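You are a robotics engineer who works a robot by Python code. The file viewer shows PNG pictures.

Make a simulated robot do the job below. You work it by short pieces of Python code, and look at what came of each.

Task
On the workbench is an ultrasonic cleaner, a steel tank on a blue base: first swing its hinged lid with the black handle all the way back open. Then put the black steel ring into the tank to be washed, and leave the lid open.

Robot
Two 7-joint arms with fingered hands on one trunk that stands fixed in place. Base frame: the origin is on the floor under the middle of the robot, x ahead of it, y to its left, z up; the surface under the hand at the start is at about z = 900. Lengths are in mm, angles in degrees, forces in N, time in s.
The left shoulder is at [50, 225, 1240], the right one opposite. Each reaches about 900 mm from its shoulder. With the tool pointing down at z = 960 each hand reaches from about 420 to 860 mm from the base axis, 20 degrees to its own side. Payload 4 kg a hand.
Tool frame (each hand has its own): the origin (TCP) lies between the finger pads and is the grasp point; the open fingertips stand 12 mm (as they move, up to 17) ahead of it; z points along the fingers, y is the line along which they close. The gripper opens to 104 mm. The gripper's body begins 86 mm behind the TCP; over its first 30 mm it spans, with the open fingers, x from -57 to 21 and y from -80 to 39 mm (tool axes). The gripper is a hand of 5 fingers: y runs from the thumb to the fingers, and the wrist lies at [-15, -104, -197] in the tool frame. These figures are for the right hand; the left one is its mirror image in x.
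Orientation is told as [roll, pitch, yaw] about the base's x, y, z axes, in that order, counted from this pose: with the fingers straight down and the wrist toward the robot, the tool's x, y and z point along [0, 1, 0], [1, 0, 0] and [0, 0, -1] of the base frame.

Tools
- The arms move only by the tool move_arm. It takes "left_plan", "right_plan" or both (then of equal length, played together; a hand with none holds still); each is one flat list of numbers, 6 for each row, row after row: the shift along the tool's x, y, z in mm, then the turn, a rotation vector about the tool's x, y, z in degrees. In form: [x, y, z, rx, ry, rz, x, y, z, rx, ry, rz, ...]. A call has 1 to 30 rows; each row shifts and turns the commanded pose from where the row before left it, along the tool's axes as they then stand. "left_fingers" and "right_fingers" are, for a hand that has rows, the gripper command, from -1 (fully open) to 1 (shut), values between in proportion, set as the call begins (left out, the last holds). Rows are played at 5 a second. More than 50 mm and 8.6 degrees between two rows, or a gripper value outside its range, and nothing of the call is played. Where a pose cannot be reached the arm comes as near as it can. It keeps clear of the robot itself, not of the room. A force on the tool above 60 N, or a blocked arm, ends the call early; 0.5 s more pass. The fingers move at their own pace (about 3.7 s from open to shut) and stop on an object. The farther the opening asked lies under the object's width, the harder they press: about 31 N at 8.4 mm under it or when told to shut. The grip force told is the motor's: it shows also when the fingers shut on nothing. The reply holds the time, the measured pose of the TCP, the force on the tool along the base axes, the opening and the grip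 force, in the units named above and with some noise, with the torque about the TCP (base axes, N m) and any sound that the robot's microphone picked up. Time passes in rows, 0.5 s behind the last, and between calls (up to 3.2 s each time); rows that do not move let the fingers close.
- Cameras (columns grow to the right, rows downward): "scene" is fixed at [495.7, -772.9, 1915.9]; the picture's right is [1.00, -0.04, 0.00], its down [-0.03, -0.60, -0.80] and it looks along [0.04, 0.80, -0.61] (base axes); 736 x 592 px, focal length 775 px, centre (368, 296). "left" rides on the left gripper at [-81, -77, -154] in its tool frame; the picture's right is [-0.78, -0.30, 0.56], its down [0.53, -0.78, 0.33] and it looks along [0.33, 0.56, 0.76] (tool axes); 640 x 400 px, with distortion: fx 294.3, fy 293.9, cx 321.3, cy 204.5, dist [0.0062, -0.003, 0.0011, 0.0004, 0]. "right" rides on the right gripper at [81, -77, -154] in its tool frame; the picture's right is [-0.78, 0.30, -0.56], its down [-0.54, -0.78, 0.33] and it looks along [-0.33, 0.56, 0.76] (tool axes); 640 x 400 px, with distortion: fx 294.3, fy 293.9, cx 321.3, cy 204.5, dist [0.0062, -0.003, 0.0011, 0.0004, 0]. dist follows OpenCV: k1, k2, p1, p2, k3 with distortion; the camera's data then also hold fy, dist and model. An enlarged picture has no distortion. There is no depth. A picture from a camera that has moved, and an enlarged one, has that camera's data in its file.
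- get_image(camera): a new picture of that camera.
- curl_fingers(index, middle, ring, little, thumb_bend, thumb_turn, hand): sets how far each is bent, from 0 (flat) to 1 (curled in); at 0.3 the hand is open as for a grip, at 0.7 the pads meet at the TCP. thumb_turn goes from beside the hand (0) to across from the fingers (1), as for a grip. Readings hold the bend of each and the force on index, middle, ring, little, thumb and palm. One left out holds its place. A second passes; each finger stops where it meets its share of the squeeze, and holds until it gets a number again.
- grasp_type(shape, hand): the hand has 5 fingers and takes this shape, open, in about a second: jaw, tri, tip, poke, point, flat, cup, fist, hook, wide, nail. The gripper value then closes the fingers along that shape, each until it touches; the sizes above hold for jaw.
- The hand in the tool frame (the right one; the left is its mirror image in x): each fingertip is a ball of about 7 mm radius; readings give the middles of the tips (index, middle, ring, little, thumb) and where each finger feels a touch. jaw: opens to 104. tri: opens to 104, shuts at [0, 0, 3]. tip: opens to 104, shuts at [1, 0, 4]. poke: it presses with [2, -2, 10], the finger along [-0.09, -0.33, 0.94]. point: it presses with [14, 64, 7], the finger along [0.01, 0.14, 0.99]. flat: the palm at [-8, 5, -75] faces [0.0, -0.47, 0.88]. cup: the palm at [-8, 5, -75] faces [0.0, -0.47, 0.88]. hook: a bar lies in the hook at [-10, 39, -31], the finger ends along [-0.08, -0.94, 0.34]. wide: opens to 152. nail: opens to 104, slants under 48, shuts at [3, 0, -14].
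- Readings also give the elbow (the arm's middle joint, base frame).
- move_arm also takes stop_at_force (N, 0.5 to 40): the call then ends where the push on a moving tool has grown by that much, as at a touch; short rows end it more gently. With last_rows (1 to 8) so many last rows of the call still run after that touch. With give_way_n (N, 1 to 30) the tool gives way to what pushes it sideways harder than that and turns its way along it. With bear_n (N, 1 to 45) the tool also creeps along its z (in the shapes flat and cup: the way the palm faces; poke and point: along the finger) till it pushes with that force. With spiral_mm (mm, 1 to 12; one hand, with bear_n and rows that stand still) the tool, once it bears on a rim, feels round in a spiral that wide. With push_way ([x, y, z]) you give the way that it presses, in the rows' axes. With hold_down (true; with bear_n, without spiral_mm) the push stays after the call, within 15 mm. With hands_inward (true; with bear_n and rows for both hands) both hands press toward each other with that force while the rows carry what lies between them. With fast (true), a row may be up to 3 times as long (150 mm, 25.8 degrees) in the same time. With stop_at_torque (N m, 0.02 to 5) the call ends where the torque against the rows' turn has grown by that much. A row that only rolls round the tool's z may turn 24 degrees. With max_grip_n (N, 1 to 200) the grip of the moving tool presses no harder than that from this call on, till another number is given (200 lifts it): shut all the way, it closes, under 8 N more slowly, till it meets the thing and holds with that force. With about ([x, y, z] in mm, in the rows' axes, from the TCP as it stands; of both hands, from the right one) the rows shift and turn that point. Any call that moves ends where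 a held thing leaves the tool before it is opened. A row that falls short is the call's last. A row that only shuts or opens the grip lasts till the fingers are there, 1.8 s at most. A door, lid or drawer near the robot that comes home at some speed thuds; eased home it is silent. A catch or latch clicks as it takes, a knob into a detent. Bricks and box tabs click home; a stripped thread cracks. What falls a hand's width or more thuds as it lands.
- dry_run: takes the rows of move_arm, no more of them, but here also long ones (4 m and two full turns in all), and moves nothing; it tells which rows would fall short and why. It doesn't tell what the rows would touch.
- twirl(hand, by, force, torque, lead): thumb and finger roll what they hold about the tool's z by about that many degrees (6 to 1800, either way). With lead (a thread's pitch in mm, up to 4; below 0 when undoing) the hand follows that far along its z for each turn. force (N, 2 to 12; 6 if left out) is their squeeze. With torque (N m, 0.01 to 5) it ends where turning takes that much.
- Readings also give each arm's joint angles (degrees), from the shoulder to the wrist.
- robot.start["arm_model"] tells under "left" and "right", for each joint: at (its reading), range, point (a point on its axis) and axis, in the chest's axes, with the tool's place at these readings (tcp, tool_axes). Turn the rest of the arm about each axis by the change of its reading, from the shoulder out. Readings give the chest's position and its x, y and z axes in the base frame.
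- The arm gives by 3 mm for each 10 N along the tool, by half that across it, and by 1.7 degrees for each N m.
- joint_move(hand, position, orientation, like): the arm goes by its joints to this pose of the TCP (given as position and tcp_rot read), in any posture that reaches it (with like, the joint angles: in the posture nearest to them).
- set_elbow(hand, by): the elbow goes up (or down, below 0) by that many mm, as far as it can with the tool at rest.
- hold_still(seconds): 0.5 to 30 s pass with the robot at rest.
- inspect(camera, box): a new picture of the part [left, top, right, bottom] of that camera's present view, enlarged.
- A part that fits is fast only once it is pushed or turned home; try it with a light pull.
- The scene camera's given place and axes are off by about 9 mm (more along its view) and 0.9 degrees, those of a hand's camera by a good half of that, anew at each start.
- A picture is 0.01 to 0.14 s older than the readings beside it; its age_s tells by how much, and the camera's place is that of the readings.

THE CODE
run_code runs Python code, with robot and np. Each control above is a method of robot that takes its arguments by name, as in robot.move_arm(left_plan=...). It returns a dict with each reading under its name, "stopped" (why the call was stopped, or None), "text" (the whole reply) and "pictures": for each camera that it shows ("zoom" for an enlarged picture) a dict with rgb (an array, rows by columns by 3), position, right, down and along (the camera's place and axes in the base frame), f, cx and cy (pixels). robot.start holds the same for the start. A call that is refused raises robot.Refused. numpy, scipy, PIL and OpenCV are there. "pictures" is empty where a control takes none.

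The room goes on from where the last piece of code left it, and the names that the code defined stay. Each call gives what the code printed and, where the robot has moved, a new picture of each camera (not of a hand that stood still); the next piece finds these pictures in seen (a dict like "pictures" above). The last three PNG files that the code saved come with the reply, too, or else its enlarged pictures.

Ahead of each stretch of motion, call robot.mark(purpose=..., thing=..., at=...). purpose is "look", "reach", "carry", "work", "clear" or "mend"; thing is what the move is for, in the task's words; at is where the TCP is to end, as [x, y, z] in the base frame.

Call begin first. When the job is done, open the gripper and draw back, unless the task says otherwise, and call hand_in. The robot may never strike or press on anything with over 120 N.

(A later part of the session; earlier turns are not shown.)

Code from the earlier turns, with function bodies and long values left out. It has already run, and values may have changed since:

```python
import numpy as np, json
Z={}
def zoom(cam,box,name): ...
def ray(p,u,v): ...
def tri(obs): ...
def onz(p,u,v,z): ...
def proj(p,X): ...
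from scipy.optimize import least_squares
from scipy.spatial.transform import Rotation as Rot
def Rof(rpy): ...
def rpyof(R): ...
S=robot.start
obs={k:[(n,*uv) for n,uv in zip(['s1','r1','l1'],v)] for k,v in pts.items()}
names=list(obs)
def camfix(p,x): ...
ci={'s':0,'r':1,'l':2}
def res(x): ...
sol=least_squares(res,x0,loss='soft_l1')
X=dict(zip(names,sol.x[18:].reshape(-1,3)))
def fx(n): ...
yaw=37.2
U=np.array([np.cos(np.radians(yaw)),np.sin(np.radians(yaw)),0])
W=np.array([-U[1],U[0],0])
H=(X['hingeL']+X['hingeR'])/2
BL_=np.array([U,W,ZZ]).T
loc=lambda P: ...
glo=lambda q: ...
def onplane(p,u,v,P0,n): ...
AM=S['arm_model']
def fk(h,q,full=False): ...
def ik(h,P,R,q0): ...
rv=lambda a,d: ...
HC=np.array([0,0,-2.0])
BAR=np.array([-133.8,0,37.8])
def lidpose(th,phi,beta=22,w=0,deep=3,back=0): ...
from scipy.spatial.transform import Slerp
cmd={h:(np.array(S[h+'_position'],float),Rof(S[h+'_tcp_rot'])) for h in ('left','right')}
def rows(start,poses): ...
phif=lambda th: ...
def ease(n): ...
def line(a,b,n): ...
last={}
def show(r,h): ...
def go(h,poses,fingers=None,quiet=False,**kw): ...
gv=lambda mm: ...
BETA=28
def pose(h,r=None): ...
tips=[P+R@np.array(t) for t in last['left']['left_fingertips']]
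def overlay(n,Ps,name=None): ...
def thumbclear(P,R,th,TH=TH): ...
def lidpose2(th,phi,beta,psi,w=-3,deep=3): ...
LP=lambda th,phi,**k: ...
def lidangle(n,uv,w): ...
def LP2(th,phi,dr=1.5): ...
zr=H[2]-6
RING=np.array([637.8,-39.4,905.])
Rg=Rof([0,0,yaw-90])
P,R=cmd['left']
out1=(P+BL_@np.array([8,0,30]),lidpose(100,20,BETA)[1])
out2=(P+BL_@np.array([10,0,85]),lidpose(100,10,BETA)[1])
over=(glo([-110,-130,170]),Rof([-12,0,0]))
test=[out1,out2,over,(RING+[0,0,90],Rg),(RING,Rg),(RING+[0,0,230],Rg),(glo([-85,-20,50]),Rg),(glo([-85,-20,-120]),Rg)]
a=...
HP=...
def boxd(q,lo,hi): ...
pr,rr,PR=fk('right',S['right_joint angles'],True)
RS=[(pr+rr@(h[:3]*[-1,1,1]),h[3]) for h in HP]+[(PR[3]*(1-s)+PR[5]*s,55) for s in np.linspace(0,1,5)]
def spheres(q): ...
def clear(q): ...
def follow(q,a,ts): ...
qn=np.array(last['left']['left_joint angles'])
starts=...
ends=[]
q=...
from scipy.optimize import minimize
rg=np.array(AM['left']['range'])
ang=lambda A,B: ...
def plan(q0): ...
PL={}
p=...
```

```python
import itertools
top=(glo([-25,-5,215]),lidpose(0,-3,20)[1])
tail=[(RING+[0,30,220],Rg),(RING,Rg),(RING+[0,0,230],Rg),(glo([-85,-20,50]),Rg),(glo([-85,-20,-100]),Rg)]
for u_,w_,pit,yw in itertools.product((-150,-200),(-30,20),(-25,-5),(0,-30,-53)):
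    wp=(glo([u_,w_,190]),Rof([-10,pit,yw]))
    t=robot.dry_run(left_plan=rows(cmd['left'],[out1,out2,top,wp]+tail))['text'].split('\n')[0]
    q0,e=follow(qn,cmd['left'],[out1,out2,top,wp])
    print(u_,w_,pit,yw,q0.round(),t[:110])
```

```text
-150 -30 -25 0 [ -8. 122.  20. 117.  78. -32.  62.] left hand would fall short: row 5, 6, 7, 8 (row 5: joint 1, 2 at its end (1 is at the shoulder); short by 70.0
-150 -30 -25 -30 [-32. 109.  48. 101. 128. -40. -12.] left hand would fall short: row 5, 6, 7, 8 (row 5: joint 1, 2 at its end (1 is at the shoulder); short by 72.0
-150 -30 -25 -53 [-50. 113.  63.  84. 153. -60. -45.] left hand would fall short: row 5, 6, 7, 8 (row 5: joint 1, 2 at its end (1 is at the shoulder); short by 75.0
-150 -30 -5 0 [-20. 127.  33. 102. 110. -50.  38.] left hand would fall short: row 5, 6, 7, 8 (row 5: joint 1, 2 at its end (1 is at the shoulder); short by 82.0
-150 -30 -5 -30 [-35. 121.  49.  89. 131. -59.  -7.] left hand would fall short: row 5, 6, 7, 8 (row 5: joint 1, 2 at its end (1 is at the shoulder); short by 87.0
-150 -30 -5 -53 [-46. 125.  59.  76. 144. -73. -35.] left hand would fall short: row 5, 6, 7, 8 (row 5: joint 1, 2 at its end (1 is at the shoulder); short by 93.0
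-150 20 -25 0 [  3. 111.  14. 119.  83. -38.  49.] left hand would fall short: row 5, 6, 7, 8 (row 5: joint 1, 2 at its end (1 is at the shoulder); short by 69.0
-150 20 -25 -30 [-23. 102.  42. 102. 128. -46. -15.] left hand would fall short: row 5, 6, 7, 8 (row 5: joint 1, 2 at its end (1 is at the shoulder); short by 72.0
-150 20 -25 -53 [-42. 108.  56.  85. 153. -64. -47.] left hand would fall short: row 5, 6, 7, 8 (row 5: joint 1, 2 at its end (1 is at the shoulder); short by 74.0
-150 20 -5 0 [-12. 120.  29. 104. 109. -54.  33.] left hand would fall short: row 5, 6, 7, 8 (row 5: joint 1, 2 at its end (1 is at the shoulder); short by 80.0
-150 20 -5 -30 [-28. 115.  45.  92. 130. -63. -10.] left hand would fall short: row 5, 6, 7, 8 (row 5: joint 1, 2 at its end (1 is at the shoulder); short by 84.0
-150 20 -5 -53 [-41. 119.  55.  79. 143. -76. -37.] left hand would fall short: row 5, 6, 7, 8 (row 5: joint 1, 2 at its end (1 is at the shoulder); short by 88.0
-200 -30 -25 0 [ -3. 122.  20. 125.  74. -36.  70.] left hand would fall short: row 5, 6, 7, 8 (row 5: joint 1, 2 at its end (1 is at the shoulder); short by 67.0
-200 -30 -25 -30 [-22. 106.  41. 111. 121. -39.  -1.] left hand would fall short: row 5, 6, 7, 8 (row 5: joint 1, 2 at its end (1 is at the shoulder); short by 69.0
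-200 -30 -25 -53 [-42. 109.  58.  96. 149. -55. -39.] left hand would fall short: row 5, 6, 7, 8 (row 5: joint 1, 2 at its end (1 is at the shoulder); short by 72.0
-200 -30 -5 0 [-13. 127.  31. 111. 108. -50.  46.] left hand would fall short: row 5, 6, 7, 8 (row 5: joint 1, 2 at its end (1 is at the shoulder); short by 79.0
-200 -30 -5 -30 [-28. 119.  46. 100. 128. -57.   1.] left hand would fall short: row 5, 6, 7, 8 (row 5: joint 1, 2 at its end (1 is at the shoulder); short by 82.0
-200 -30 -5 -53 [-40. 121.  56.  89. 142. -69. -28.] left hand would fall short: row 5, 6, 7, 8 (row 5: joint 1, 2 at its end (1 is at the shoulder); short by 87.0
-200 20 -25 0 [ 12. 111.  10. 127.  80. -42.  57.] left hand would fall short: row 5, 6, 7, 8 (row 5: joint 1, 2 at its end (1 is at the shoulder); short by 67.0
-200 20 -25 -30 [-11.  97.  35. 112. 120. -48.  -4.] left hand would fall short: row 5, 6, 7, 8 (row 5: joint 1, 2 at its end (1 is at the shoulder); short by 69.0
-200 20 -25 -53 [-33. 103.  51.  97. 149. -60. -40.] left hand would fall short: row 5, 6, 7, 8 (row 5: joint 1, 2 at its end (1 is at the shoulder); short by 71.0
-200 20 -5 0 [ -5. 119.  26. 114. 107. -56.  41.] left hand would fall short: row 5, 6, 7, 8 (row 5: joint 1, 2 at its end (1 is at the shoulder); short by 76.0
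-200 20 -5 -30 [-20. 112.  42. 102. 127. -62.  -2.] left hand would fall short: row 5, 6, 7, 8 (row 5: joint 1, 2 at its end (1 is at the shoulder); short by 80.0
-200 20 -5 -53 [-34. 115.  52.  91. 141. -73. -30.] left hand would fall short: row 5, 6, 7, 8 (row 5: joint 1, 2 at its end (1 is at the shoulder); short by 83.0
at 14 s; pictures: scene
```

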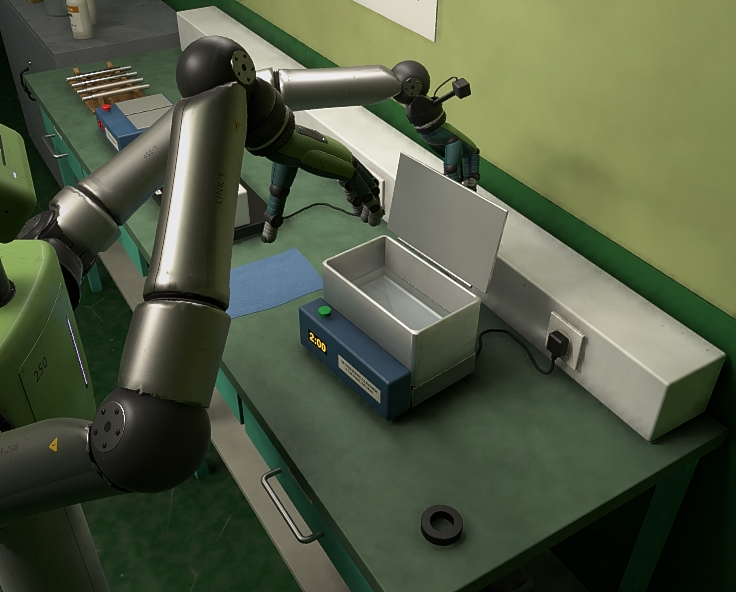

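```python
TH3=np.array([[0,-17.5,3],[0,-27,-16],[0,-36.5,-49],[0,-33,-91]])
P,R=pose('left')
Rp=lambda phi,b=BETA:lidpose(0,phi,b)[1]
rel=[(P+BL_@np.array(d,float),Rp(ph)) for d,ph in [((0.5,0,0),19),((1,0,0),20),((1.5,0,1),21),((3,0,5),21),((6,0,14),21),((10,0,28),20),((12,0,48),17),((11,0,70),13),((6,0,84),10)]]
bar=glo(HC)+rv(W,100.5)@(BL_@(BAR-HC))
print('bar in tool',(bar-3.5*W-P)@R)
for p_,r_ in rel:
    ds=[]
    for t in [(0,-17.5,3),(-6,17,4),(11,17,4),(27,18,0),(42,20,-12)]:
        d=p_+r_@np.array(t)-bar;ds.append(np.linalg.norm(d-(d@W)*W)-12)
    print(loc(p_).round(),round(thumbclear(p_,r_,100.5,TH3),1),np.round(ds,1),round(np.linalg.norm(p_+r_@[15,-104,-197]-[50,225,1240])))
wp=(glo([-150,5,200]),Rof([-12,-22,0]))
print(robot.dry_run(left_plan=rows(cmd['left'],rel+[wp]))['text'])
```

```text
bar in tool [-1.2   2.58 -3.36]
[ 60.  -4. 120.] -2.3 [ 8.5  3.5  7.2 10.7  9.9] 647
[ 61.  -4. 120.] -1.1 [ 7.9  4.   7.6 10.9 10.3] 650
[ 61.  -4. 121.] 0.0 [ 7.5  3.9  7.1 10.3  9.8] 655
[ 63.  -4. 125.] 1.5 [6.9 3.7 5.  7.7 7.9] 657
[ 66.  -4. 134.] 4.3 [9.3 6.7 3.5 4.2 6.4] 662
[ 70.  -4. 148.] 9.8 [18.9 17.2 10.6  8.4 12.3] 666
[ 72.  -4. 168.] 17.0 [36.9 34.7 27.1 23.6 27.7] 664
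[ 71.  -4. 190.] 29.8 [57.5 55.3 47.4 43.6 47.5] 656
[ 66.  -4. 204.] 39.2 [71.3 68.1 60.1 56.2 60. ] 646
every row is in reach
left fingertips at the last pose, as now bent (base frame): [[543.0, 325.0, 1287.0], [538.0, 341.0, 1284.0], [539.0, 358.0, 1282.0], [538.0, 375.0, 1291.0], [530.0, 331.0, 1281.0]]
at 14 s; pictures: scene
```

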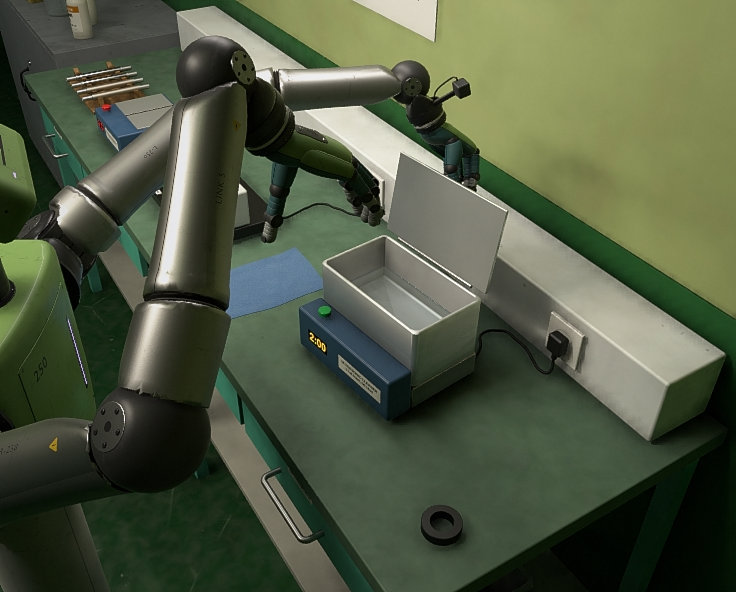

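```python
from scipy.interpolate import CubicSpline, PchipInterpolator
rel=[(P+BL_@np.array(d,float),Rp(ph)) for d,ph in [((1,0,0),19.5),((1,0,0),21),((1,0,0),22),((1,0,1),22),((2.5,0,5),22),((5,0,14),21),((9,0,28),20),((11,0,48),17),((10,0,70),13),((0,0,88),9)]]
a=rel[-1];sl=Slerp([0,1],Rot.from_matrix([a[1],wp[1]]))
back=[]
for s,z in zip([.1,.25,.42,.6,.76,.89,.97,1],[218,222,221,217,211,205,201.5,200]):
    p_=a[0]+(wp[0]-a[0])*s;p_[2]=H[2]+z;back.append((p_,sl(s).as_matrix()))
rr_=np.array(rows(cmd['left'],rel+back)).reshape(-1,6);print(np.linalg.norm(rr_[:,:3],axis=1),np.linalg.norm(rr_[:,3:],axis=1))
if np.linalg.norm(rr_[:,3:],axis=1).max()>8.5:
    back=[]
    for s,z in zip([.09,.21,.35,.5,.65,.79,.9,.97,1],[217,222,222,219,215,210,205,201.5,200]):
        p_=a[0]+(wp[0]-a[0])*s;p_[2]=H[2]+z;back.append((p_,sl(s).as_matrix()))
robot.mark(purpose='clear',thing='black handle of the lid',at=list(map(float,wp[0])))
r=go('left',rel+back,fingers=gv(22))
zoom('scene',[370,130,550,310],'s14')
```

```text
[ 2.7   0.    0.    1.    4.27  9.34 14.56 20.1  22.02 20.59 23.39 31.78
 35.74 38.04 34.16 27.97 17.17  6.48] [1.61 1.5  1.   0.   0.   1.   1.   3.   4.   4.   4.91 7.37 8.35 8.85
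 7.86 6.39 3.93 1.47]
clock: 18.0
left_position: [534.8, 331.3, 1287.6]
left_tcp_rot: [-12.1, -21.8, 0.2]
left_ft_force: [0.5, -0.1, -0.1]
left_ft_torque: [0.02, 0.03, -0.01]
left_width: 21.3
left_finger_force: 0.1
left_shape: jaw
left_bend: [0.62, 0.62, 0.62, 0.62, 0.62, 1.0]
left_finger forces: [0.0, 0.1, 0.0, 0.0, 0.1, 0.1]
left_fingertips: [[-6.2, 18.1, 3.5], [10.9, 18.8, 4.0], [27.6, 18.7, -0.4], [43.4, 19.7, -12.1], [-0.5, -18.2, 3.4]]
left_joint angles: [-5.8, 112.0, 25.1, 114.6, 90.0, -42.0, 45.6]
left_elbow: [80.7, 547.6, 1375.6]
left joints allow a turn about the tool's z of: [190.0, -150.0]
s14 {'position': array([ 495.7, -772.9, 1915.9]), 'right': array([ 1.  , -0.04,  0.  ]), 'down': array([-0.03, -0.6 , -0.8 ]), 'along': array([ 0.04,  0.8 , -0.61]), 'f': 2548.5, 'cx': 65.4, 'cy': 546.0, 'age_s': 0.127, 'rgb': (592, 736, 3)}
at 18 s; pictures: scene, left, s14.png
```

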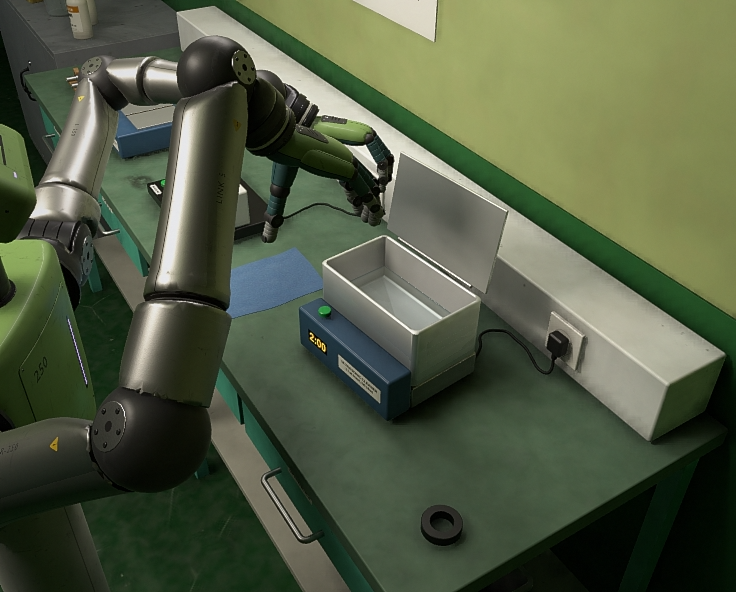

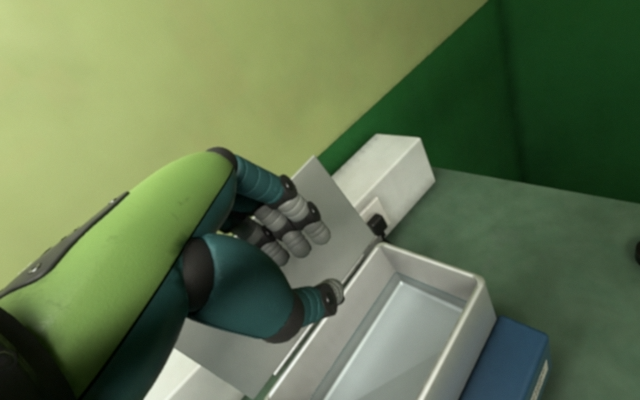

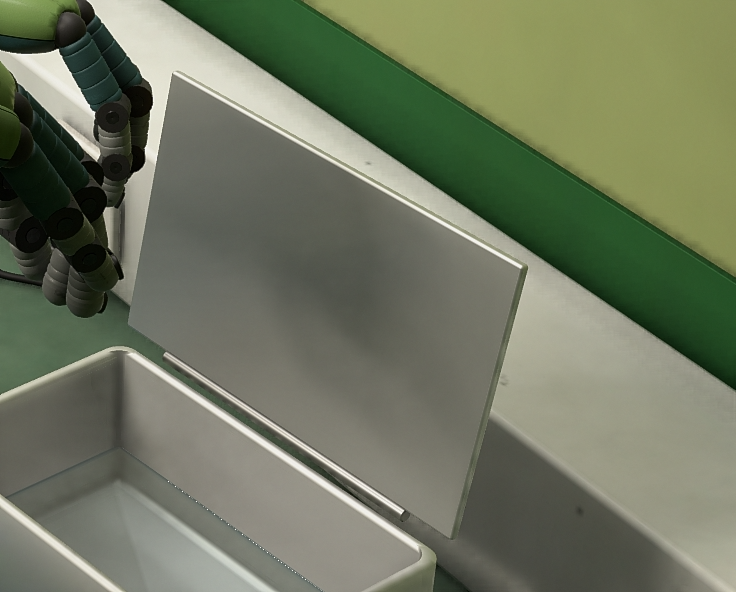

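```python
q0=np.array(last['left']['left_joint angles'])
cands=[]
for tp,to in [((560,200,1200),(-6,-20,-20)),((580,120,1170),(-4,-15,-30)),((605,50,1140),(-2,-10,-40))]:
    for seed in ([30,30,0,110,50,-70,10],[45,45,-20,110,60,-60,10],[65,45,-50,110,70,-50,10],[90,45,-80,100,90,-45,10]):
        q1,e=ik('left',np.array(tp,float),Rof(to),np.array(seed,float))
        o=[clear(q0+(q1-q0)*s) for s in np.linspace(0,1,25)]
        ps=np.array([x[0] for x in o]);d=ps[-1]-ps[0];L=np.linalg.norm(d);d/=L
        dev=np.linalg.norm((ps-ps[0])-np.outer((ps-ps[0])@d,d),axis=1).max()
        q2,e2=follow(q1,(np.array(tp,float),Rof(to)),[(RING+[0,0,90],Rg),(RING,Rg)])
        q3,e3=follow(q2,(RING,Rg),tail[2:])
        cands.append((tp,to,q1))
        print(len(cands)-1,q1.round(),'dev',round(dev),'minz',ps[:,2].min().round(),'room',round(min(x[1] for x in o)),'right',round(min(x[2] for x in o)),'| ring',q2.round(),round(e2),'tank',q3.round(),round(e3))
```

```text
0 [ 50.  32. -10. 117.  51. -95.  18.] dev 117 minz 1171.0 room 35 right 174 | ring [ 50.   5. -42.  70.  44. -70. -15.] 0 tank [ 42.  39. -12.  79.  69. -90. -44.] 0
1 [ 56.  46. -24. 117.  59. -82.  27.] dev 104 minz 1180.0 room 40 right 174 | ring [ 55.  10. -54.  70.  53. -64.  -9.] 0 tank [ 47.  48. -28.  79.  81. -80. -41.] 0
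2 [ 70.  58. -45. 117.  66. -68.  35.] dev 94 minz 1189.0 room 41 right 174 | ring [ 64.  14. -69.  70.  63. -56.  -3.] 0 tank [ 57.  56. -49.  79.  94. -69. -40.] 0
3 [ 94.  65. -76. 117.  71. -55.  40.] dev 88 minz 1195.0 room 40 right 174 | ring [ 75.  17. -90.  70.  77. -45.   2.] 0 tank [ 74.  61. -76.  79. 106. -59. -42.] 0
4 [ 54.  23. -19. 110.  48. -95.  13.] dev 148 minz 1129.0 room 20 right 133 | ring [ 49.   5. -41.  70.  44. -71. -15.] 0 tank [ 42.  38. -11.  79.  68. -91. -44.] 0
5 [ 61.  35. -33. 110.  57. -84.  22.] dev 133 minz 1141.0 room 24 right 133 | ring [ 55.  10. -54.  70.  53. -64.  -9.] 0 tank [ 47.  48. -27.  79.  81. -80. -41.] 0
6 [ 73.  45. -52. 110.  66. -70.  29.] dev 118 minz 1154.0 room 27 right 133 | ring [ 64.  15. -70.  70.  64. -56.  -3.] 0 tank [ 58.  57. -50.  79.  94. -69. -40.] 0
7 [ 95.  52. -80. 110.  73. -55.  35.] dev 104 minz 1167.0 room 29 right 133 | ring [ 76.  17. -91.  70.  78. -44.   2.] 0 tank [ 75.  61. -77.  79. 107. -59. -43.] 0
8 [ 57.  14. -26.  98.  47. -93.   5.] dev 183 minz 1089.0 room -9 right 114 | ring [ 49.   4. -40.  70.  43. -71. -16.] 0 tank [ 42.  37. -10.  79.  67. -92. -44.] 0
9 [ 64.  24. -40.  98.  57. -83.  13.] dev 166 minz 1104.0 room -2 right 114 | ring [ 55.  10. -53.  70.  53. -65.  -9.] 0 tank [ 46.  48. -27.  79.  81. -81. -41.] 0
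10 [ 76.  33. -58.  98.  68. -70.  19.] dev 147 minz 1120.0 room 7 right 114 | ring [ 64.  15. -70.  70.  64. -55.  -3.] 0 tank [ 58.  57. -51.  79.  94. -69. -40.] 0
11 [ 95.  39. -84.  98.  79. -54.  25.] dev 128 minz 1137.0 room 12 right 114 | ring [ 77.  17. -93.  70.  79. -43.   3.] 0 tank [ 76.  61. -80.  79. 108. -58. -43.] 0
at 18 s; pictures: none, as the robot has not moved
```

```python
cands=[]
for tp,to in [((535,240,1235),(-10,-25,-10)),((535,200,1225),(-8,-22,-15)),((530,170,1215),(-6,-18,-20))]:
    for seed in ([45,45,-20,110,60,-60,10],[65,45,-50,110,70,-50,10]):
        q1,e=ik('left',np.array(tp,float),Rof(to),np.array(seed,float))
        o=[clear(q0+(q1-q0)*s) for s in np.linspace(0,1,25)]
        ps=np.array([x[0] for x in o]);d=ps[-1]-ps[0];L=np.linalg.norm(d);d/=L
        dev=np.linalg.norm((ps-ps[0])-np.outer((ps-ps[0])@d,d),axis=1).max()
        cands.append((tp,to,q1))
        q=q1;m=[1e9,1e9]
        for s in line((np.array(tp,float),Rof(to)),(RING+[0,0,90],Rg),14):
            q,e=ik('left',*s,q);c=clear(q);m=np.minimum(m,c[1:])
        print(len(cands)-1,q1.round(),'dev',round(dev),'mid',ps[12].round(),'room',round(min(x[1] for x in o)),'right',round(min(x[2] for x in o)),'| on to ring',m.round())
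```

```text
0 [ 52.  52. -16. 124.  59. -82.  36.] dev 81 mid [ 513.  382. 1228.] room 56 right 200 | on to ring [ 44. 159.]
1 [ 68.  67. -40. 124.  65. -67.  45.] dev 71 mid [ 514.  378. 1236.] room 59 right 200 | on to ring [ 65. 159.]
2 [ 57.  47. -22. 123.  58. -86.  35.] dev 90 mid [ 515.  376. 1212.] room 53 right 174 | on to ring [ 45. 153.]
3 [ 71.  60. -43. 123.  65. -71.  43.] dev 79 mid [ 517.  371. 1222.] room 55 right 174 | on to ring [ 66. 153.]
4 [ 61.  43. -26. 122.  59. -89.  34.] dev 99 mid [ 516.  371. 1199.] room 51 right 157 | on to ring [ 47. 144.]
5 [ 74.  56. -46. 122.  66. -75.  41.] dev 86 mid [ 517.  364. 1210.] room 53 right 157 | on to ring [ 67. 144.]
at 18 s; pictures: none, as the robot has not moved
```

```python
tp,to,q1=cands[3]
robot.mark(purpose='reach',thing='black steel ring',at=[637.8,-39.4,910.])
r=robot.joint_move(hand='left',position=list(map(float,tp)),orientation=list(map(float,to)),like=[float(v) for v in q1]);last['left']=r
show(r,'left')
cmd['left']=(np.array(tp,float),Rof(to))
hover=(RING+[0,0,75],Rg)
t=robot.dry_run(left_plan=rows(cmd['left'],[hover]+tail[1:]))['text'];print(t)
if t.startswith('every row') and not r['stopped']:
    # arched path: stay high until the cleaner is passed, then come down over the ring
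    a=cmd['left'];c1=np.array([600,0,1190.]);sl=Slerp([0,1],Rot.from_matrix([a[1],Rg]))
    poses=[((1-s)**2*a[0]+2*s*(1-s)*c1+s*s*hover[0],sl(min(s,1)).as_matrix()) for s in ease(13)]
    q=np.array(r['left_joint angles']);m=[1e9,1e9]
    for s in poses: q,e=ik('left',*s,q);m=np.minimum(m,clear(q)[1:])
    print('clearance',m)
    if m.min()>40:
        r=go('left',poses,fingers=gv(88))
        zoom('scene',[360,400,540,570],'s15');zoom('left',[230,160,470,400],'l9');zoom('right',[170,200,320,320],'r9')
```

```text
stopped: None clock 21.8
  position [536.4, 201.0, 1226.0]
  tcp_rot [-8.1, -21.9, -15.2]
  ft_force [-0.3, 0.2, 0.3]
  ft_torque [0.03, 0.0, -0.01]
  width 21.3
  finger_force 0.1
  finger forces [0.0, 0.0, 0.0, 0.0, 0.0, 0.0]
  fingertips [[-6.2, 18.1, 3.5], [10.9, 18.8, 4.0], [27.6, 18.7, -0.4], [43.4, 19.7, -12.1], [-0.5, -18.2, 3.4]]
  joint angles [86.6, 65.8, -61.9, 122.9, 67.7, -62.9, 47.2]
  elbow [209.8, 535.3, 1242.2]
every row is in reach
left fingertips at the last pose, as now bent (base frame): [[609.0, 332.0, 981.0], [622.0, 342.0, 981.0], [636.0, 351.0, 985.0], [649.0, 360.0, 997.0], [591.0, 365.0, 982.0]]
clearance [ 68.   101.42]
clock: 24.9
left_position: [638.3, -40.1, 980.3]
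left_tcp_rot: [-0.1, -0.1, -52.8]
left_ft_force: [0.5, -0.7, -0.1]
left_ft_torque: [0.02, 0.01, 0.01]
left_width: 87.9
left_finger_force: 0.0
left_shape: jaw
left_bend: [0.36, 0.36, 0.37, 0.37, 0.37, 0.98]
left_finger forces: [0.0, 0.0, 0.1, 0.1, 0.1, 0.0]
left_fingertips: [[-7.1, 49.2, 3.5], [10.5, 50.8, 3.9], [28.1, 50.2, 0.8], [42.7, 52.2, -16.6], [0.2, -52.3, 2.2]]
left_joint angles: [76.5, 17.5, -78.8, 74.0, 74.3, -56.0, 2.5]
left_elbow: [383.3, 311.9, 1167.7]
left joints allow a turn about the tool's z of: [60.0, -130.0]
s15 {'position': array([ 495.7, -772.9, 1915.9]), 'right': array([ 1.  , -0.04,  0.  ]), 'down': array([-0.03, -0.6 , -0.8 ]), 'along': array([ 0.04,  0.8 , -0.61]), 'f': 2698.4, 'cx': 82.4, 'cy': -362.2, 'age_s': 0.103, 'rgb': (592, 736, 3)}
l9 {'position': array([ 528. ,  -27. , 1134.7]), 'right': array([-0.8 , -0.24, -0.56]), 'down': array([-0.04,  0.94, -0.34]), 'along': array([ 0.6 , -0.24, -0.76]), 'f': 487.5, 'cx': 272.6, 'cy': 73.8, 'age_s': 0.05, 'rgb': (397, 640, 3)}
r9 {'position': array([ 356.9,   37.9, 1587.6]), 'right': array([ 0.61, -0.56,  0.56]), 'down': array([-0.45, -0.83, -0.33]), 'along': array([ 0.65, -0.05, -0.76]), 'f': 973.3, 'cx': 572.1, 'cy': 15.1, 'age_s': 0.022, 'rgb': (397, 640, 3)}
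at 25 s; pictures: scene, left, s15.png, l9.png, r9.png
```

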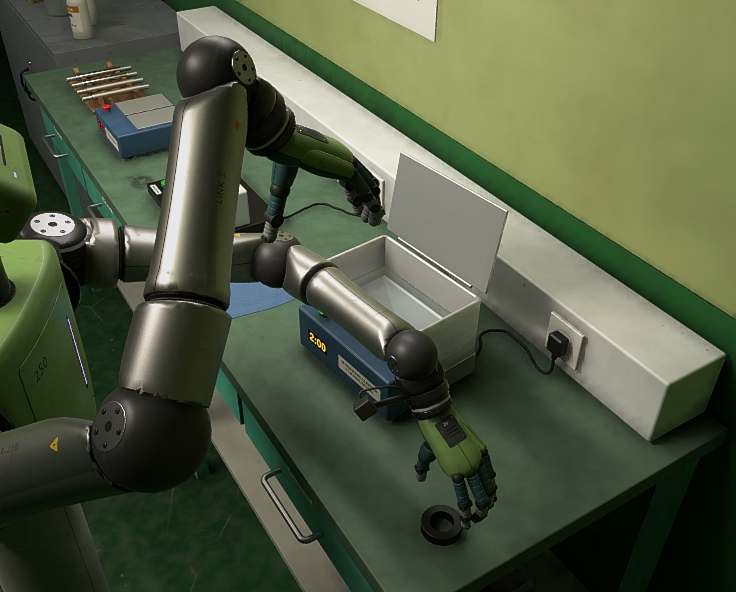

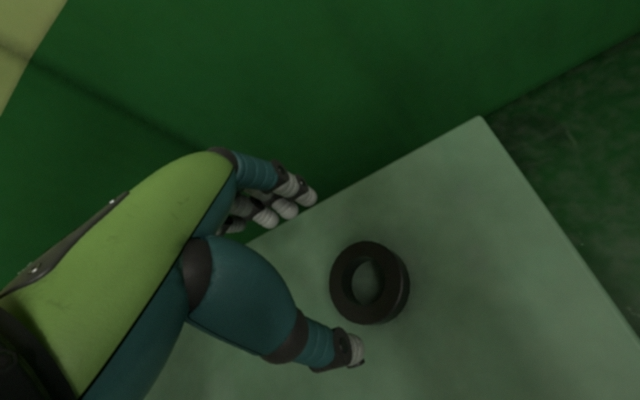

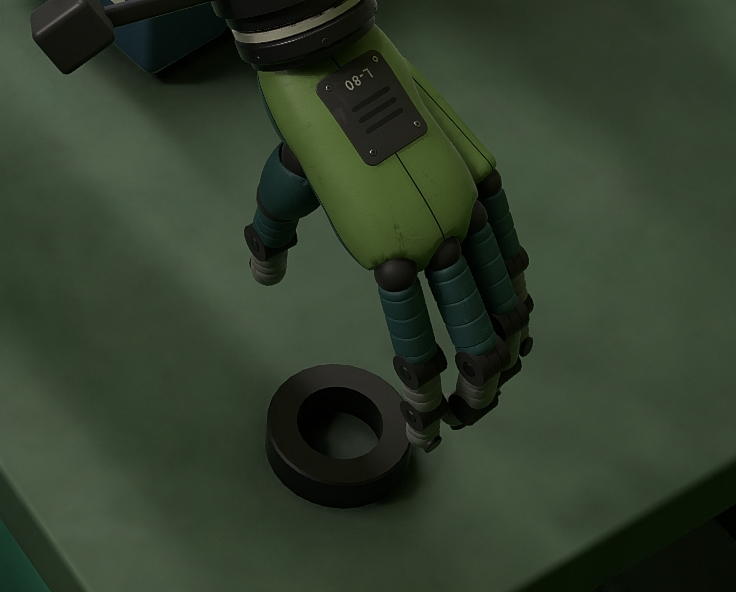

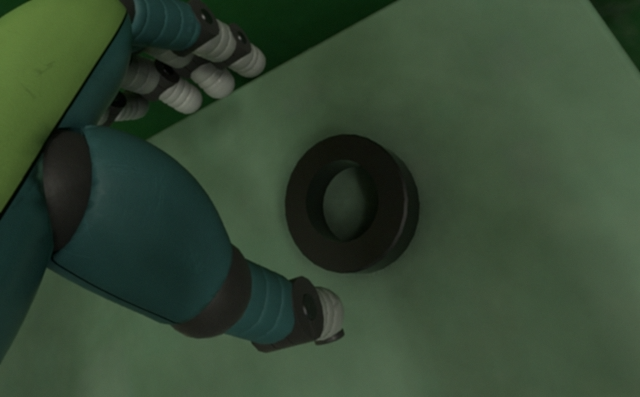

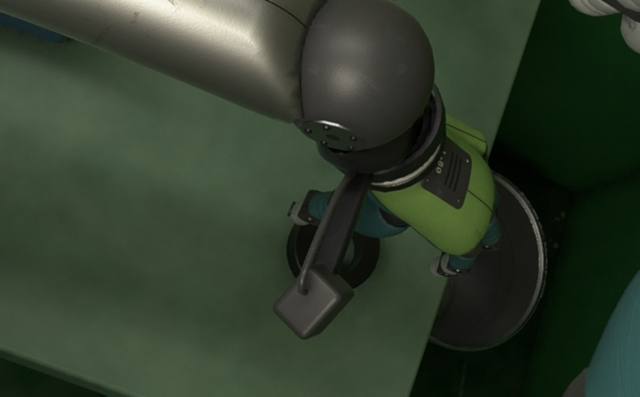

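```python
P,R=pose('left')
tips2=[P+R@np.array(t) for t in [[-6.3,50.5,3.5],[11,50.8,4],[27.6,51,.5],[43,52,-16.6],[0,-51.8,2.4]]]
obs['FR'].append(('l4',598,270));obs['BR'].append(('l4',374,152));obs['hR'].append(('l4',312,311))
obs['ring'].append(('l9',344,201))
kn=[(tips[0],'l4',131,120,5),(tips[1],'l4',87,150,5),(tips[4],'l4',177,300,6),(tips[0],'s8',447,266,3),(tips[4],'s8',367,380,3),
    (tips2[4],'s15',268,268,3),(tips2[0],'s15',424,436,3),(tips2[0],'l9',250,62,4),(tips2[1],'l9',218,82,4),(tips2[2],'l9',186,98,4),(tips2[4],'l9',322,310,5),
    (tips2[4],'r9',299,212,3),(tips2[0],'r9',441,265,3)]
def res2(x):
    c=x[:18].reshape(3,6)
    return np.concatenate([res(x)]+[(proj(camfix(Z[n],c[ci[n[0]]]),Xk)-[u,v])/s for Xk,n,u,v,s in kn])
sol2=least_squares(res2,sol.x,loss='soft_l1')
C=sol2.x[:18].reshape(3,6);X2=dict(zip(names,sol2.x[18:].reshape(-1,3)))
print(C,sol2.cost,sol2.fun[-26:])
for k in ('FL','FR','BR','BL','ring','ductB','cloth'): print(k,X2[k],X2[k]-X[k])
rc=X2['ring']
circ=[rc+[rad*np.cos(a),rad*np.sin(a),dz] for a in np.linspace(0,2*np.pi,16,endpoint=False) for rad,dz in ((32,0),(19,0),(32,-18))]
overlay('l9',circ+tips2);overlay('s2',circ)
```

```text
[[-3.29 -1.54 13.11 -0.24 -0.31 -1.07]
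 [ 3.11 -3.68  4.48  0.23  0.3  -0.02]
 [ 3.41 -1.03  5.41 -0.19 -0.11  0.36]] 20.817038248269643 [-0.09 -0.03  0.08 -0.34 -0.18  1.01 -0.49  0.57  0.02  0.65  0.41 -0.76
  0.09 -2.12 -0.14 -0.64  0.63 -0.34  0.58 -0.12 -0.36  0.79  1.45  0.04
 -0.22  0.41]
FL [ 446.35  424.23 1084.92] [ 1.95 -1.04  0.75]
FR [ 607.88  211.19 1084.67] [0.35 0.83 0.73]
BR [ 735.87  307.09 1084.62] [-0.7  -0.41  0.75]
BL [ 573.77  521.42 1084.83] [ 0.86 -1.75  0.76]
ring [637.72 -36.47 916.74] [-0.06  2.94  3.6 ]
ductB [1015.79  129.35  902.77] [-3.58  1.69  2.84]
cloth [378.53 737.97 902.26] [ 2.79 -3.25  2.37]
at 25 s; pictures: l9_o.png, s2_o.png
```

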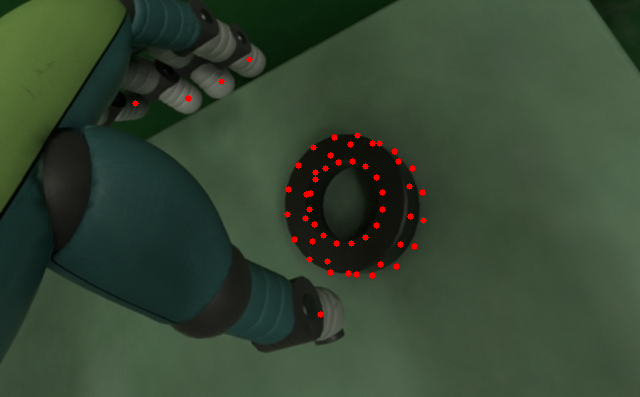

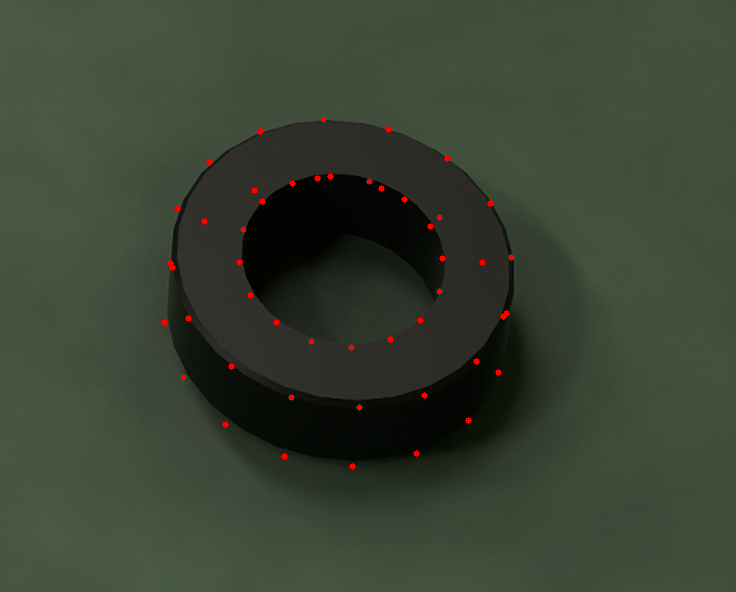

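```python
G=np.array([637.9,-36.0,913.0])-3*Rg[:,0]
robot.mark(purpose='reach',thing='black steel ring',at=list(map(float,G)))
r=go('left',line(cmd['left'],(G,Rg),7),fingers=gv(80),quiet=True)
print(r['stopped'],r['left_position'],r['left_ft_force'],r['left_finger forces'])
if not r['stopped'] and max(r['left_finger forces'])<2:
    r=go('left',[(G,Rg)]*4,fingers=1,max_grip_n=20)
zoom('scene',[380,460,510,570],'s16');zoom('left',[220,170,460,370],'l10')
```

```text
None [635.3, -38.9, 913.2] [0.4, 0.7, 0.4] [0.1, 0.0, 0.1, 0.0, 0.0, 0.0]
clock: 28.6
left_position: [635.5, -38.6, 913.1]
left_tcp_rot: [-0.1, -0.2, -52.8]
left_ft_force: [0.5, 0.3, -0.3]
left_mean force: [0.19, 0.09, -0.03]
left_ft_torque: [-0.04, -0.02, 0.0]
left_width: 52.8
left_finger_force: 20.3
left_shape: jaw
left_bend: [0.51, 0.49, 0.56, 0.56, 0.48, 1.0]
left_finger forces: [10.8, 7.3, 1.2, 0.1, 18.6, 0.0]
left_fingertips: [[-6.5, 31.8, 4.4], [11.5, 34.3, 3.6], [27.0, 26.0, 0.7], [41.7, 28.4, -11.8], [0.3, -38.3, 2.9]]
left_touch: [[-5.8, 28.0, 3.9], [8.2, 30.4, 3.8], [24.4, 20.4, -0.2], -, [-0.6, -32.2, 3.2]]
left_joint angles: [71.4, 17.0, -81.6, 71.6, 71.6, -49.7, 1.2]
left_elbow: [374.0, 309.2, 1131.9]
left joints allow a turn about the tool's z of: [60.0, -130.0]
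s16 {'position': array([ 495.7, -772.9, 1915.9]), 'right': array([ 1.  , -0.04,  0.  ]), 'down': array([-0.03, -0.6 , -0.8 ]), 'along': array([ 0.04,  0.8 , -0.61]), 'f': 4170.3, 'cx': -46.4, 'cy': -882.6, 'age_s': 0.124, 'rgb': (592, 736, 3)}
l10 {'position': array([ 525.1,  -26.3, 1067.6]), 'right': array([-0.8 , -0.24, -0.56]), 'down': array([-0.04,  0.94, -0.34]), 'along': array([ 0.6 , -0.24, -0.76]), 'f': 584.6, 'cx': 282.9, 'cy': 68.6, 'age_s': 0.039, 'rgb': (397, 640, 3)}
at 29 s; pictures: scene, left, s16.png, l10.png
```

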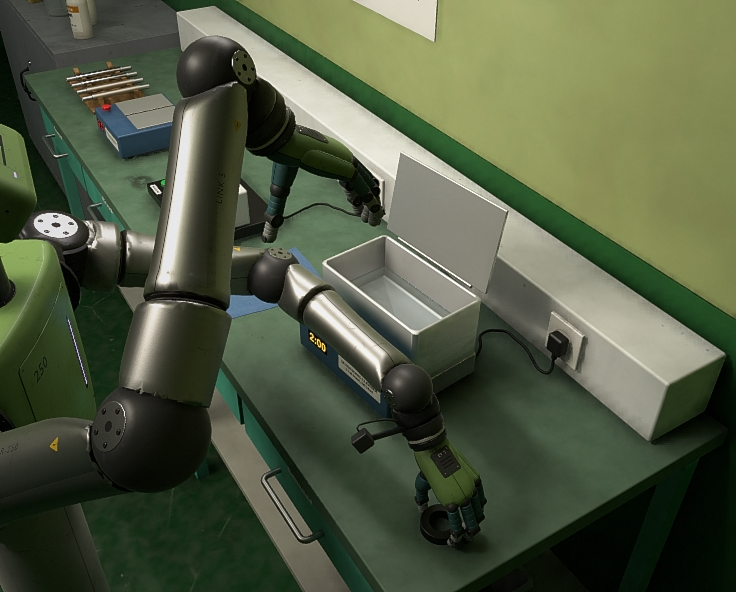

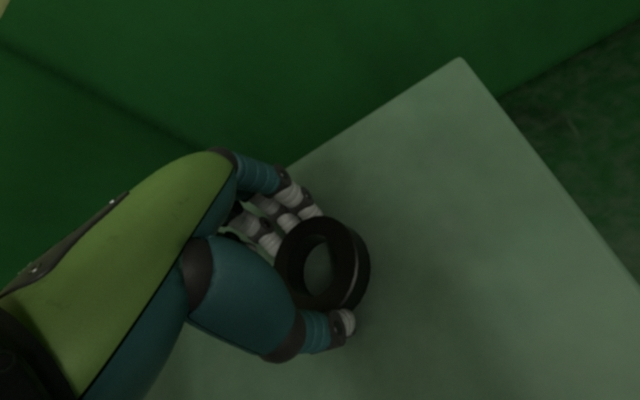

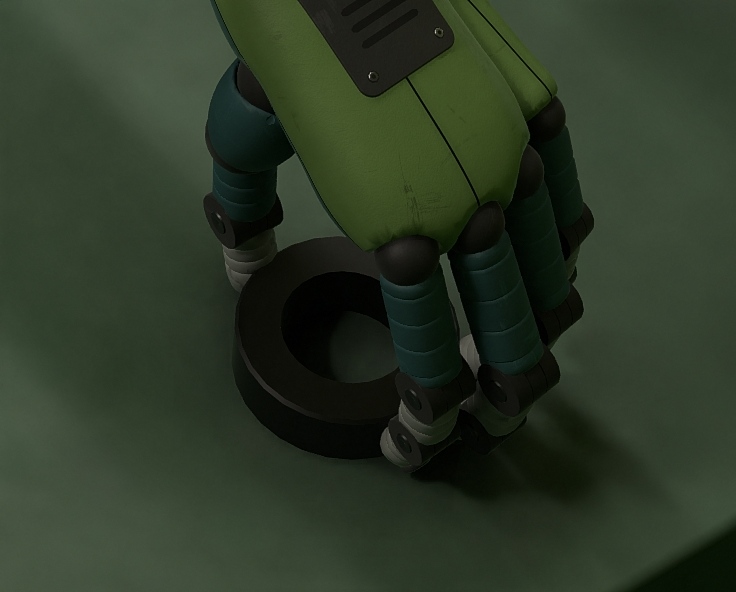

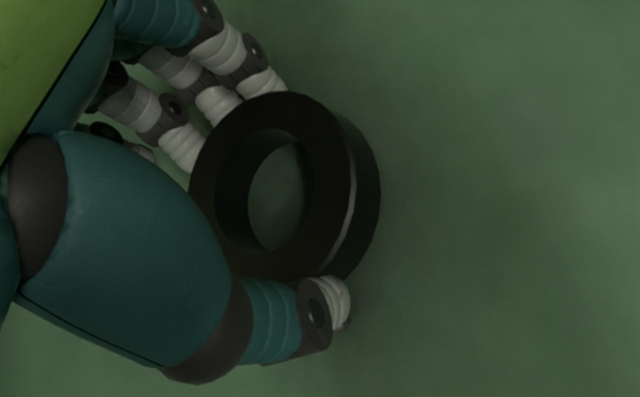

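```python
g0=loc(G);T=np.array([-96,-15,35.])
ctrl=[g0,g0+[0,0,200],np.array([-270,-330,110.]),np.array([-96,-15,95.]),T]
from math import comb
def bez(c,s): n=len(c)-1;return sum(comb(n,i)*(1-s)**(n-i)*s**i*c[i] for i in range(n+1))
ss=np.linspace(0,1,400);pp=np.array([bez(ctrl,s) for s in ss]);al=np.r_[0,np.cumsum(np.linalg.norm(np.diff(pp,axis=0),axis=1))]
poses=[(glo(bez(ctrl,np.interp(e*al[-1],al,ss))),Rg) for e in ease(21)]
q=np.array(last['left']['left_joint angles']);cl=[]
for s in poses: q,e=ik('left',*s,q);cl.append(clear(q)[1:])
cl=np.array(cl);print(cl.T.round())
t=robot.dry_run(left_plan=rows(cmd['left'],poses+[(glo([-96,-15,-105]),Rg)]))['text'];print(t)
if t.startswith('every row') and cl[2:,0].min()>20:
    robot.mark(purpose='carry',thing='black steel ring',at=list(map(float,glo([-96,-15,-93]))))
    r=go('left',poses)
    zoom('scene',[300,170,510,370],'s17');zoom('left',[200,150,600,400],'l11');zoom('right',[0,0,230,180],'r10')
```

```text
[[ 13.  29.  50.  74.  94. 101. 109. 115. 120. 102.  83.  71.  68.  67.
   66.  63.  57.  49.  40.  33.  23.]
 [250. 235. 217. 197. 174. 150. 126. 109. 105. 109. 114. 130. 154. 181.
  209. 237. 263. 287. 308. 323. 332.]]
every row is in reach
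left fingertips at the last pose, as now bent (base frame): [[605.0, 318.0, 975.0], [620.0, 327.0, 975.0], [628.0, 343.0, 979.0], [641.0, 350.0, 991.0], [568.0, 377.0, 976.0]]
clock: 33.3
left_position: [591.9, 347.4, 1117.1]
left_tcp_rot: [0.2, 0.1, -52.8]
left_ft_force: [1.0, 0.5, -3.4]
left_ft_torque: [0.0, 0.0, 0.03]
left_width: 52.1
left_finger_force: 20.3
left_shape: jaw
left_bend: [0.51, 0.5, 0.56, 0.56, 0.48, 1.0]
left_finger forces: [11.1, 7.2, 1.8, 0.0, 19.0, 0.1]
left_fingertips: [[-6.5, 31.8, 4.4], [10.8, 33.2, 3.9], [28.4, 24.6, 0.0], [41.7, 28.4, -11.8], [-1.4, -38.3, 3.1]]
left_touch: [[-6.0, 28.1, 4.2], [9.4, 28.6, 3.7], [24.3, 21.1, 0.2], -, [-0.6, -33.2, 3.3]]
left_joint angles: [81.0, 60.9, -63.7, 81.8, 102.9, -76.5, -33.3]
left_elbow: [236.2, 524.5, 1220.5]
left joints allow a turn about the tool's z of: [70.0, -210.0]
s17 {'position': array([ 495.7, -772.9, 1915.9]), 'right': array([ 1.  , -0.04,  0.  ]), 'down': array([-0.03, -0.6 , -0.8 ]), 'along': array([ 0.04,  0.8 , -0.61]), 'f': 2293.7, 'cx': 258.5, 'cy': 373.0, 'age_s': 0.114, 'rgb': (592, 736, 3)}
l11 {'position': array([ 481.5,  359.4, 1273.3]), 'right': array([-0.8 , -0.23, -0.56]), 'down': array([-0.04,  0.94, -0.33]), 'along': array([ 0.6 , -0.24, -0.76]), 'f': 467.9, 'cx': 195.6, 'cy': 86.9, 'age_s': 0.028, 'rgb': (397, 640, 3)}
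r10 {'position': array([ 357.3,   37.9, 1587.5]), 'right': array([ 0.61, -0.56,  0.56]), 'down': array([-0.45, -0.83, -0.33]), 'along': array([ 0.65, -0.05, -0.76]), 'f': 645.8, 'cx': 731.7, 'cy': 450.7, 'age_s': 0.033, 'rgb': (397, 640, 3)}
at 33 s; pictures: scene, left, s17.png, l11.png, r10.png
```

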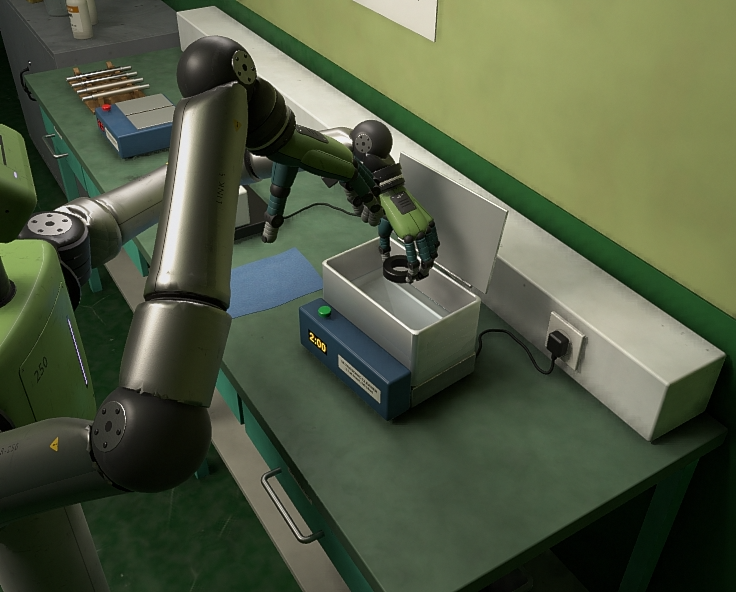

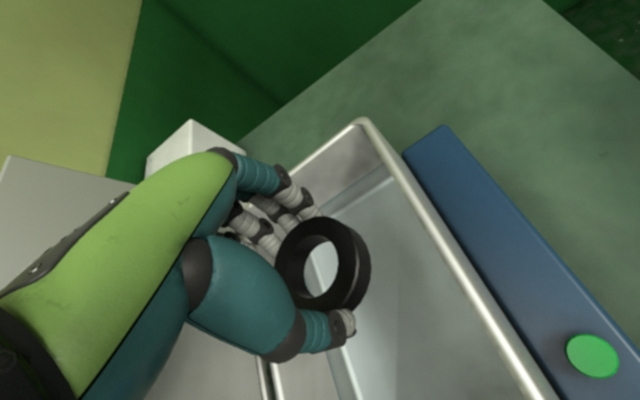

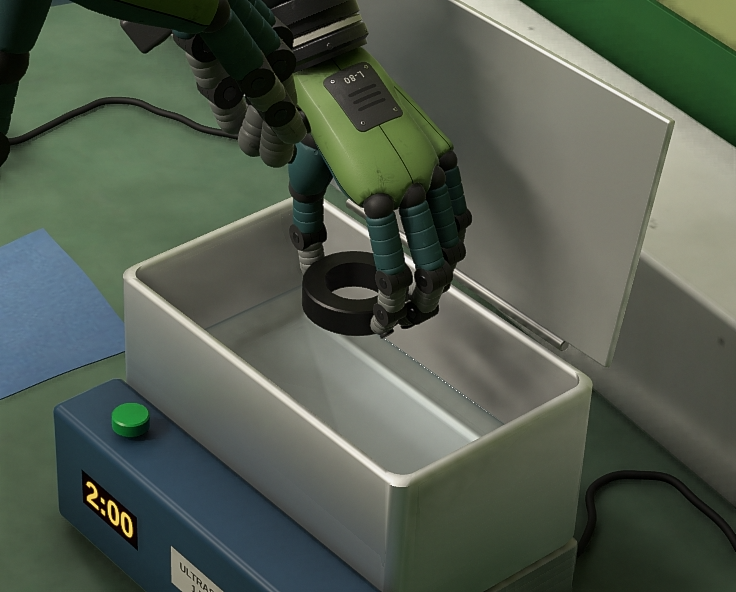

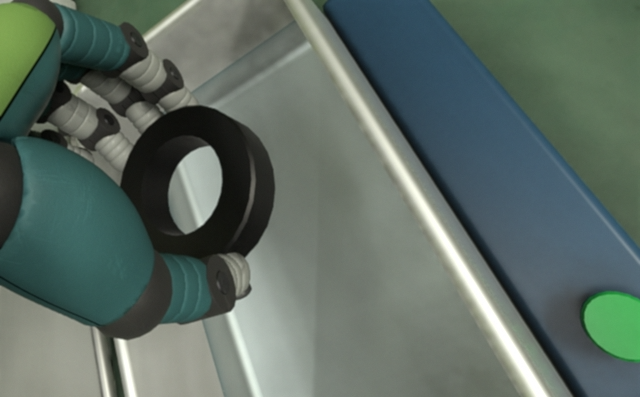

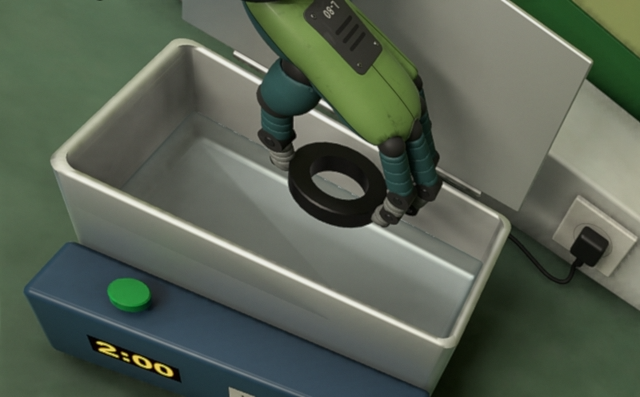

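```python
r=go('left',line(cmd['left'],(glo([-96,-15,-62]),Rg),7),quiet=True)
print(r['stopped'],loc(r['left_position']),r['left_ft_force'],r['left_elbow'])
if not r['stopped'] and np.linalg.norm(np.array(r['left_ft_force'])-[0,0,-2.7])<3.5:
    r=go('left',[(glo([-96,-15,z]),Rg) for z in np.linspace(-66,-110,12)],stop_at_force=5)
    print(loc(r['left_position']))
zoom('scene',[300,170,510,370],'s18');zoom('left',[200,150,600,400],'l12');zoom('right',[0,0,230,180],'r11')
```

```text
None [-95.35 -14.78 -61.76] [0.1, -0.1, -2.1] [224.2, 526.3, 1188.6]
clock: 38.2
left_position: [590.6, 348.1, 980.6]
left_tcp_rot: [0.2, 0.1, -52.8]
left_ft_force: [0.2, 0.2, -0.7]
left_ft_torque: [-0.07, 0.0, 0.01]
left_width: 50.8
left_finger_force: 19.7
left_shape: jaw
left_bend: [0.51, 0.5, 0.57, 0.57, 0.5, 1.0]
left_finger forces: [11.9, 7.2, 2.1, 0.0, 20.3, 0.1]
left_fingertips: [[-6.1, 30.3, 4.1], [11.1, 32.9, 4.2], [26.3, 25.3, 0.3], [43.0, 26.1, -11.6], [-1.0, -38.0, 3.5]]
left_touch: [[-5.0, 27.6, 3.9], [8.9, 29.1, 3.7], [25.0, 19.6, 0.0], -, [-1.2, -33.7, 3.2]]
left_joint angles: [66.7, 61.8, -66.6, 82.5, 101.6, -61.3, -40.1]
left_elbow: [219.4, 527.5, 1175.3]
left joints allow a turn about the tool's z of: [130.0, -200.0]
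stopped in row 12 (left hand): the force on the tool changed by as much as was asked; the commanded pose now lies on the row's line, as far along as the tool got
[ -95.72  -14.12 -103.86]
s18 {'position': array([ 495.7, -772.9, 1915.9]), 'right': array([ 1.  , -0.04,  0.  ]), 'down': array([-0.03, -0.6 , -0.8 ]), 'along': array([ 0.04,  0.8 , -0.61]), 'f': 2293.7, 'cx': 258.5, 'cy': 373.0, 'age_s': 0.117, 'rgb': (592, 736, 3)}
l12 {'position': array([ 479.9,  360. , 1134.9]), 'right': array([-0.8 , -0.23, -0.56]), 'down': array([-0.04,  0.94, -0.33]), 'along': array([ 0.6 , -0.24, -0.76]), 'f': 467.9, 'cx': 195.6, 'cy': 86.9, 'age_s': 0.031, 'rgb': (397, 640, 3)}
r11 {'position': array([ 357.2,   37.8, 1587.6]), 'right': array([ 0.61, -0.56,  0.56]), 'down': array([-0.45, -0.83, -0.33]), 'along': array([ 0.65, -0.05, -0.76]), 'f': 645.8, 'cx': 731.7, 'cy': 450.7, 'age_s': 0.037, 'rgb': (397, 640, 3)}
at 38 s; pictures: scene, left, s18.png, l12.png, r11.png
```

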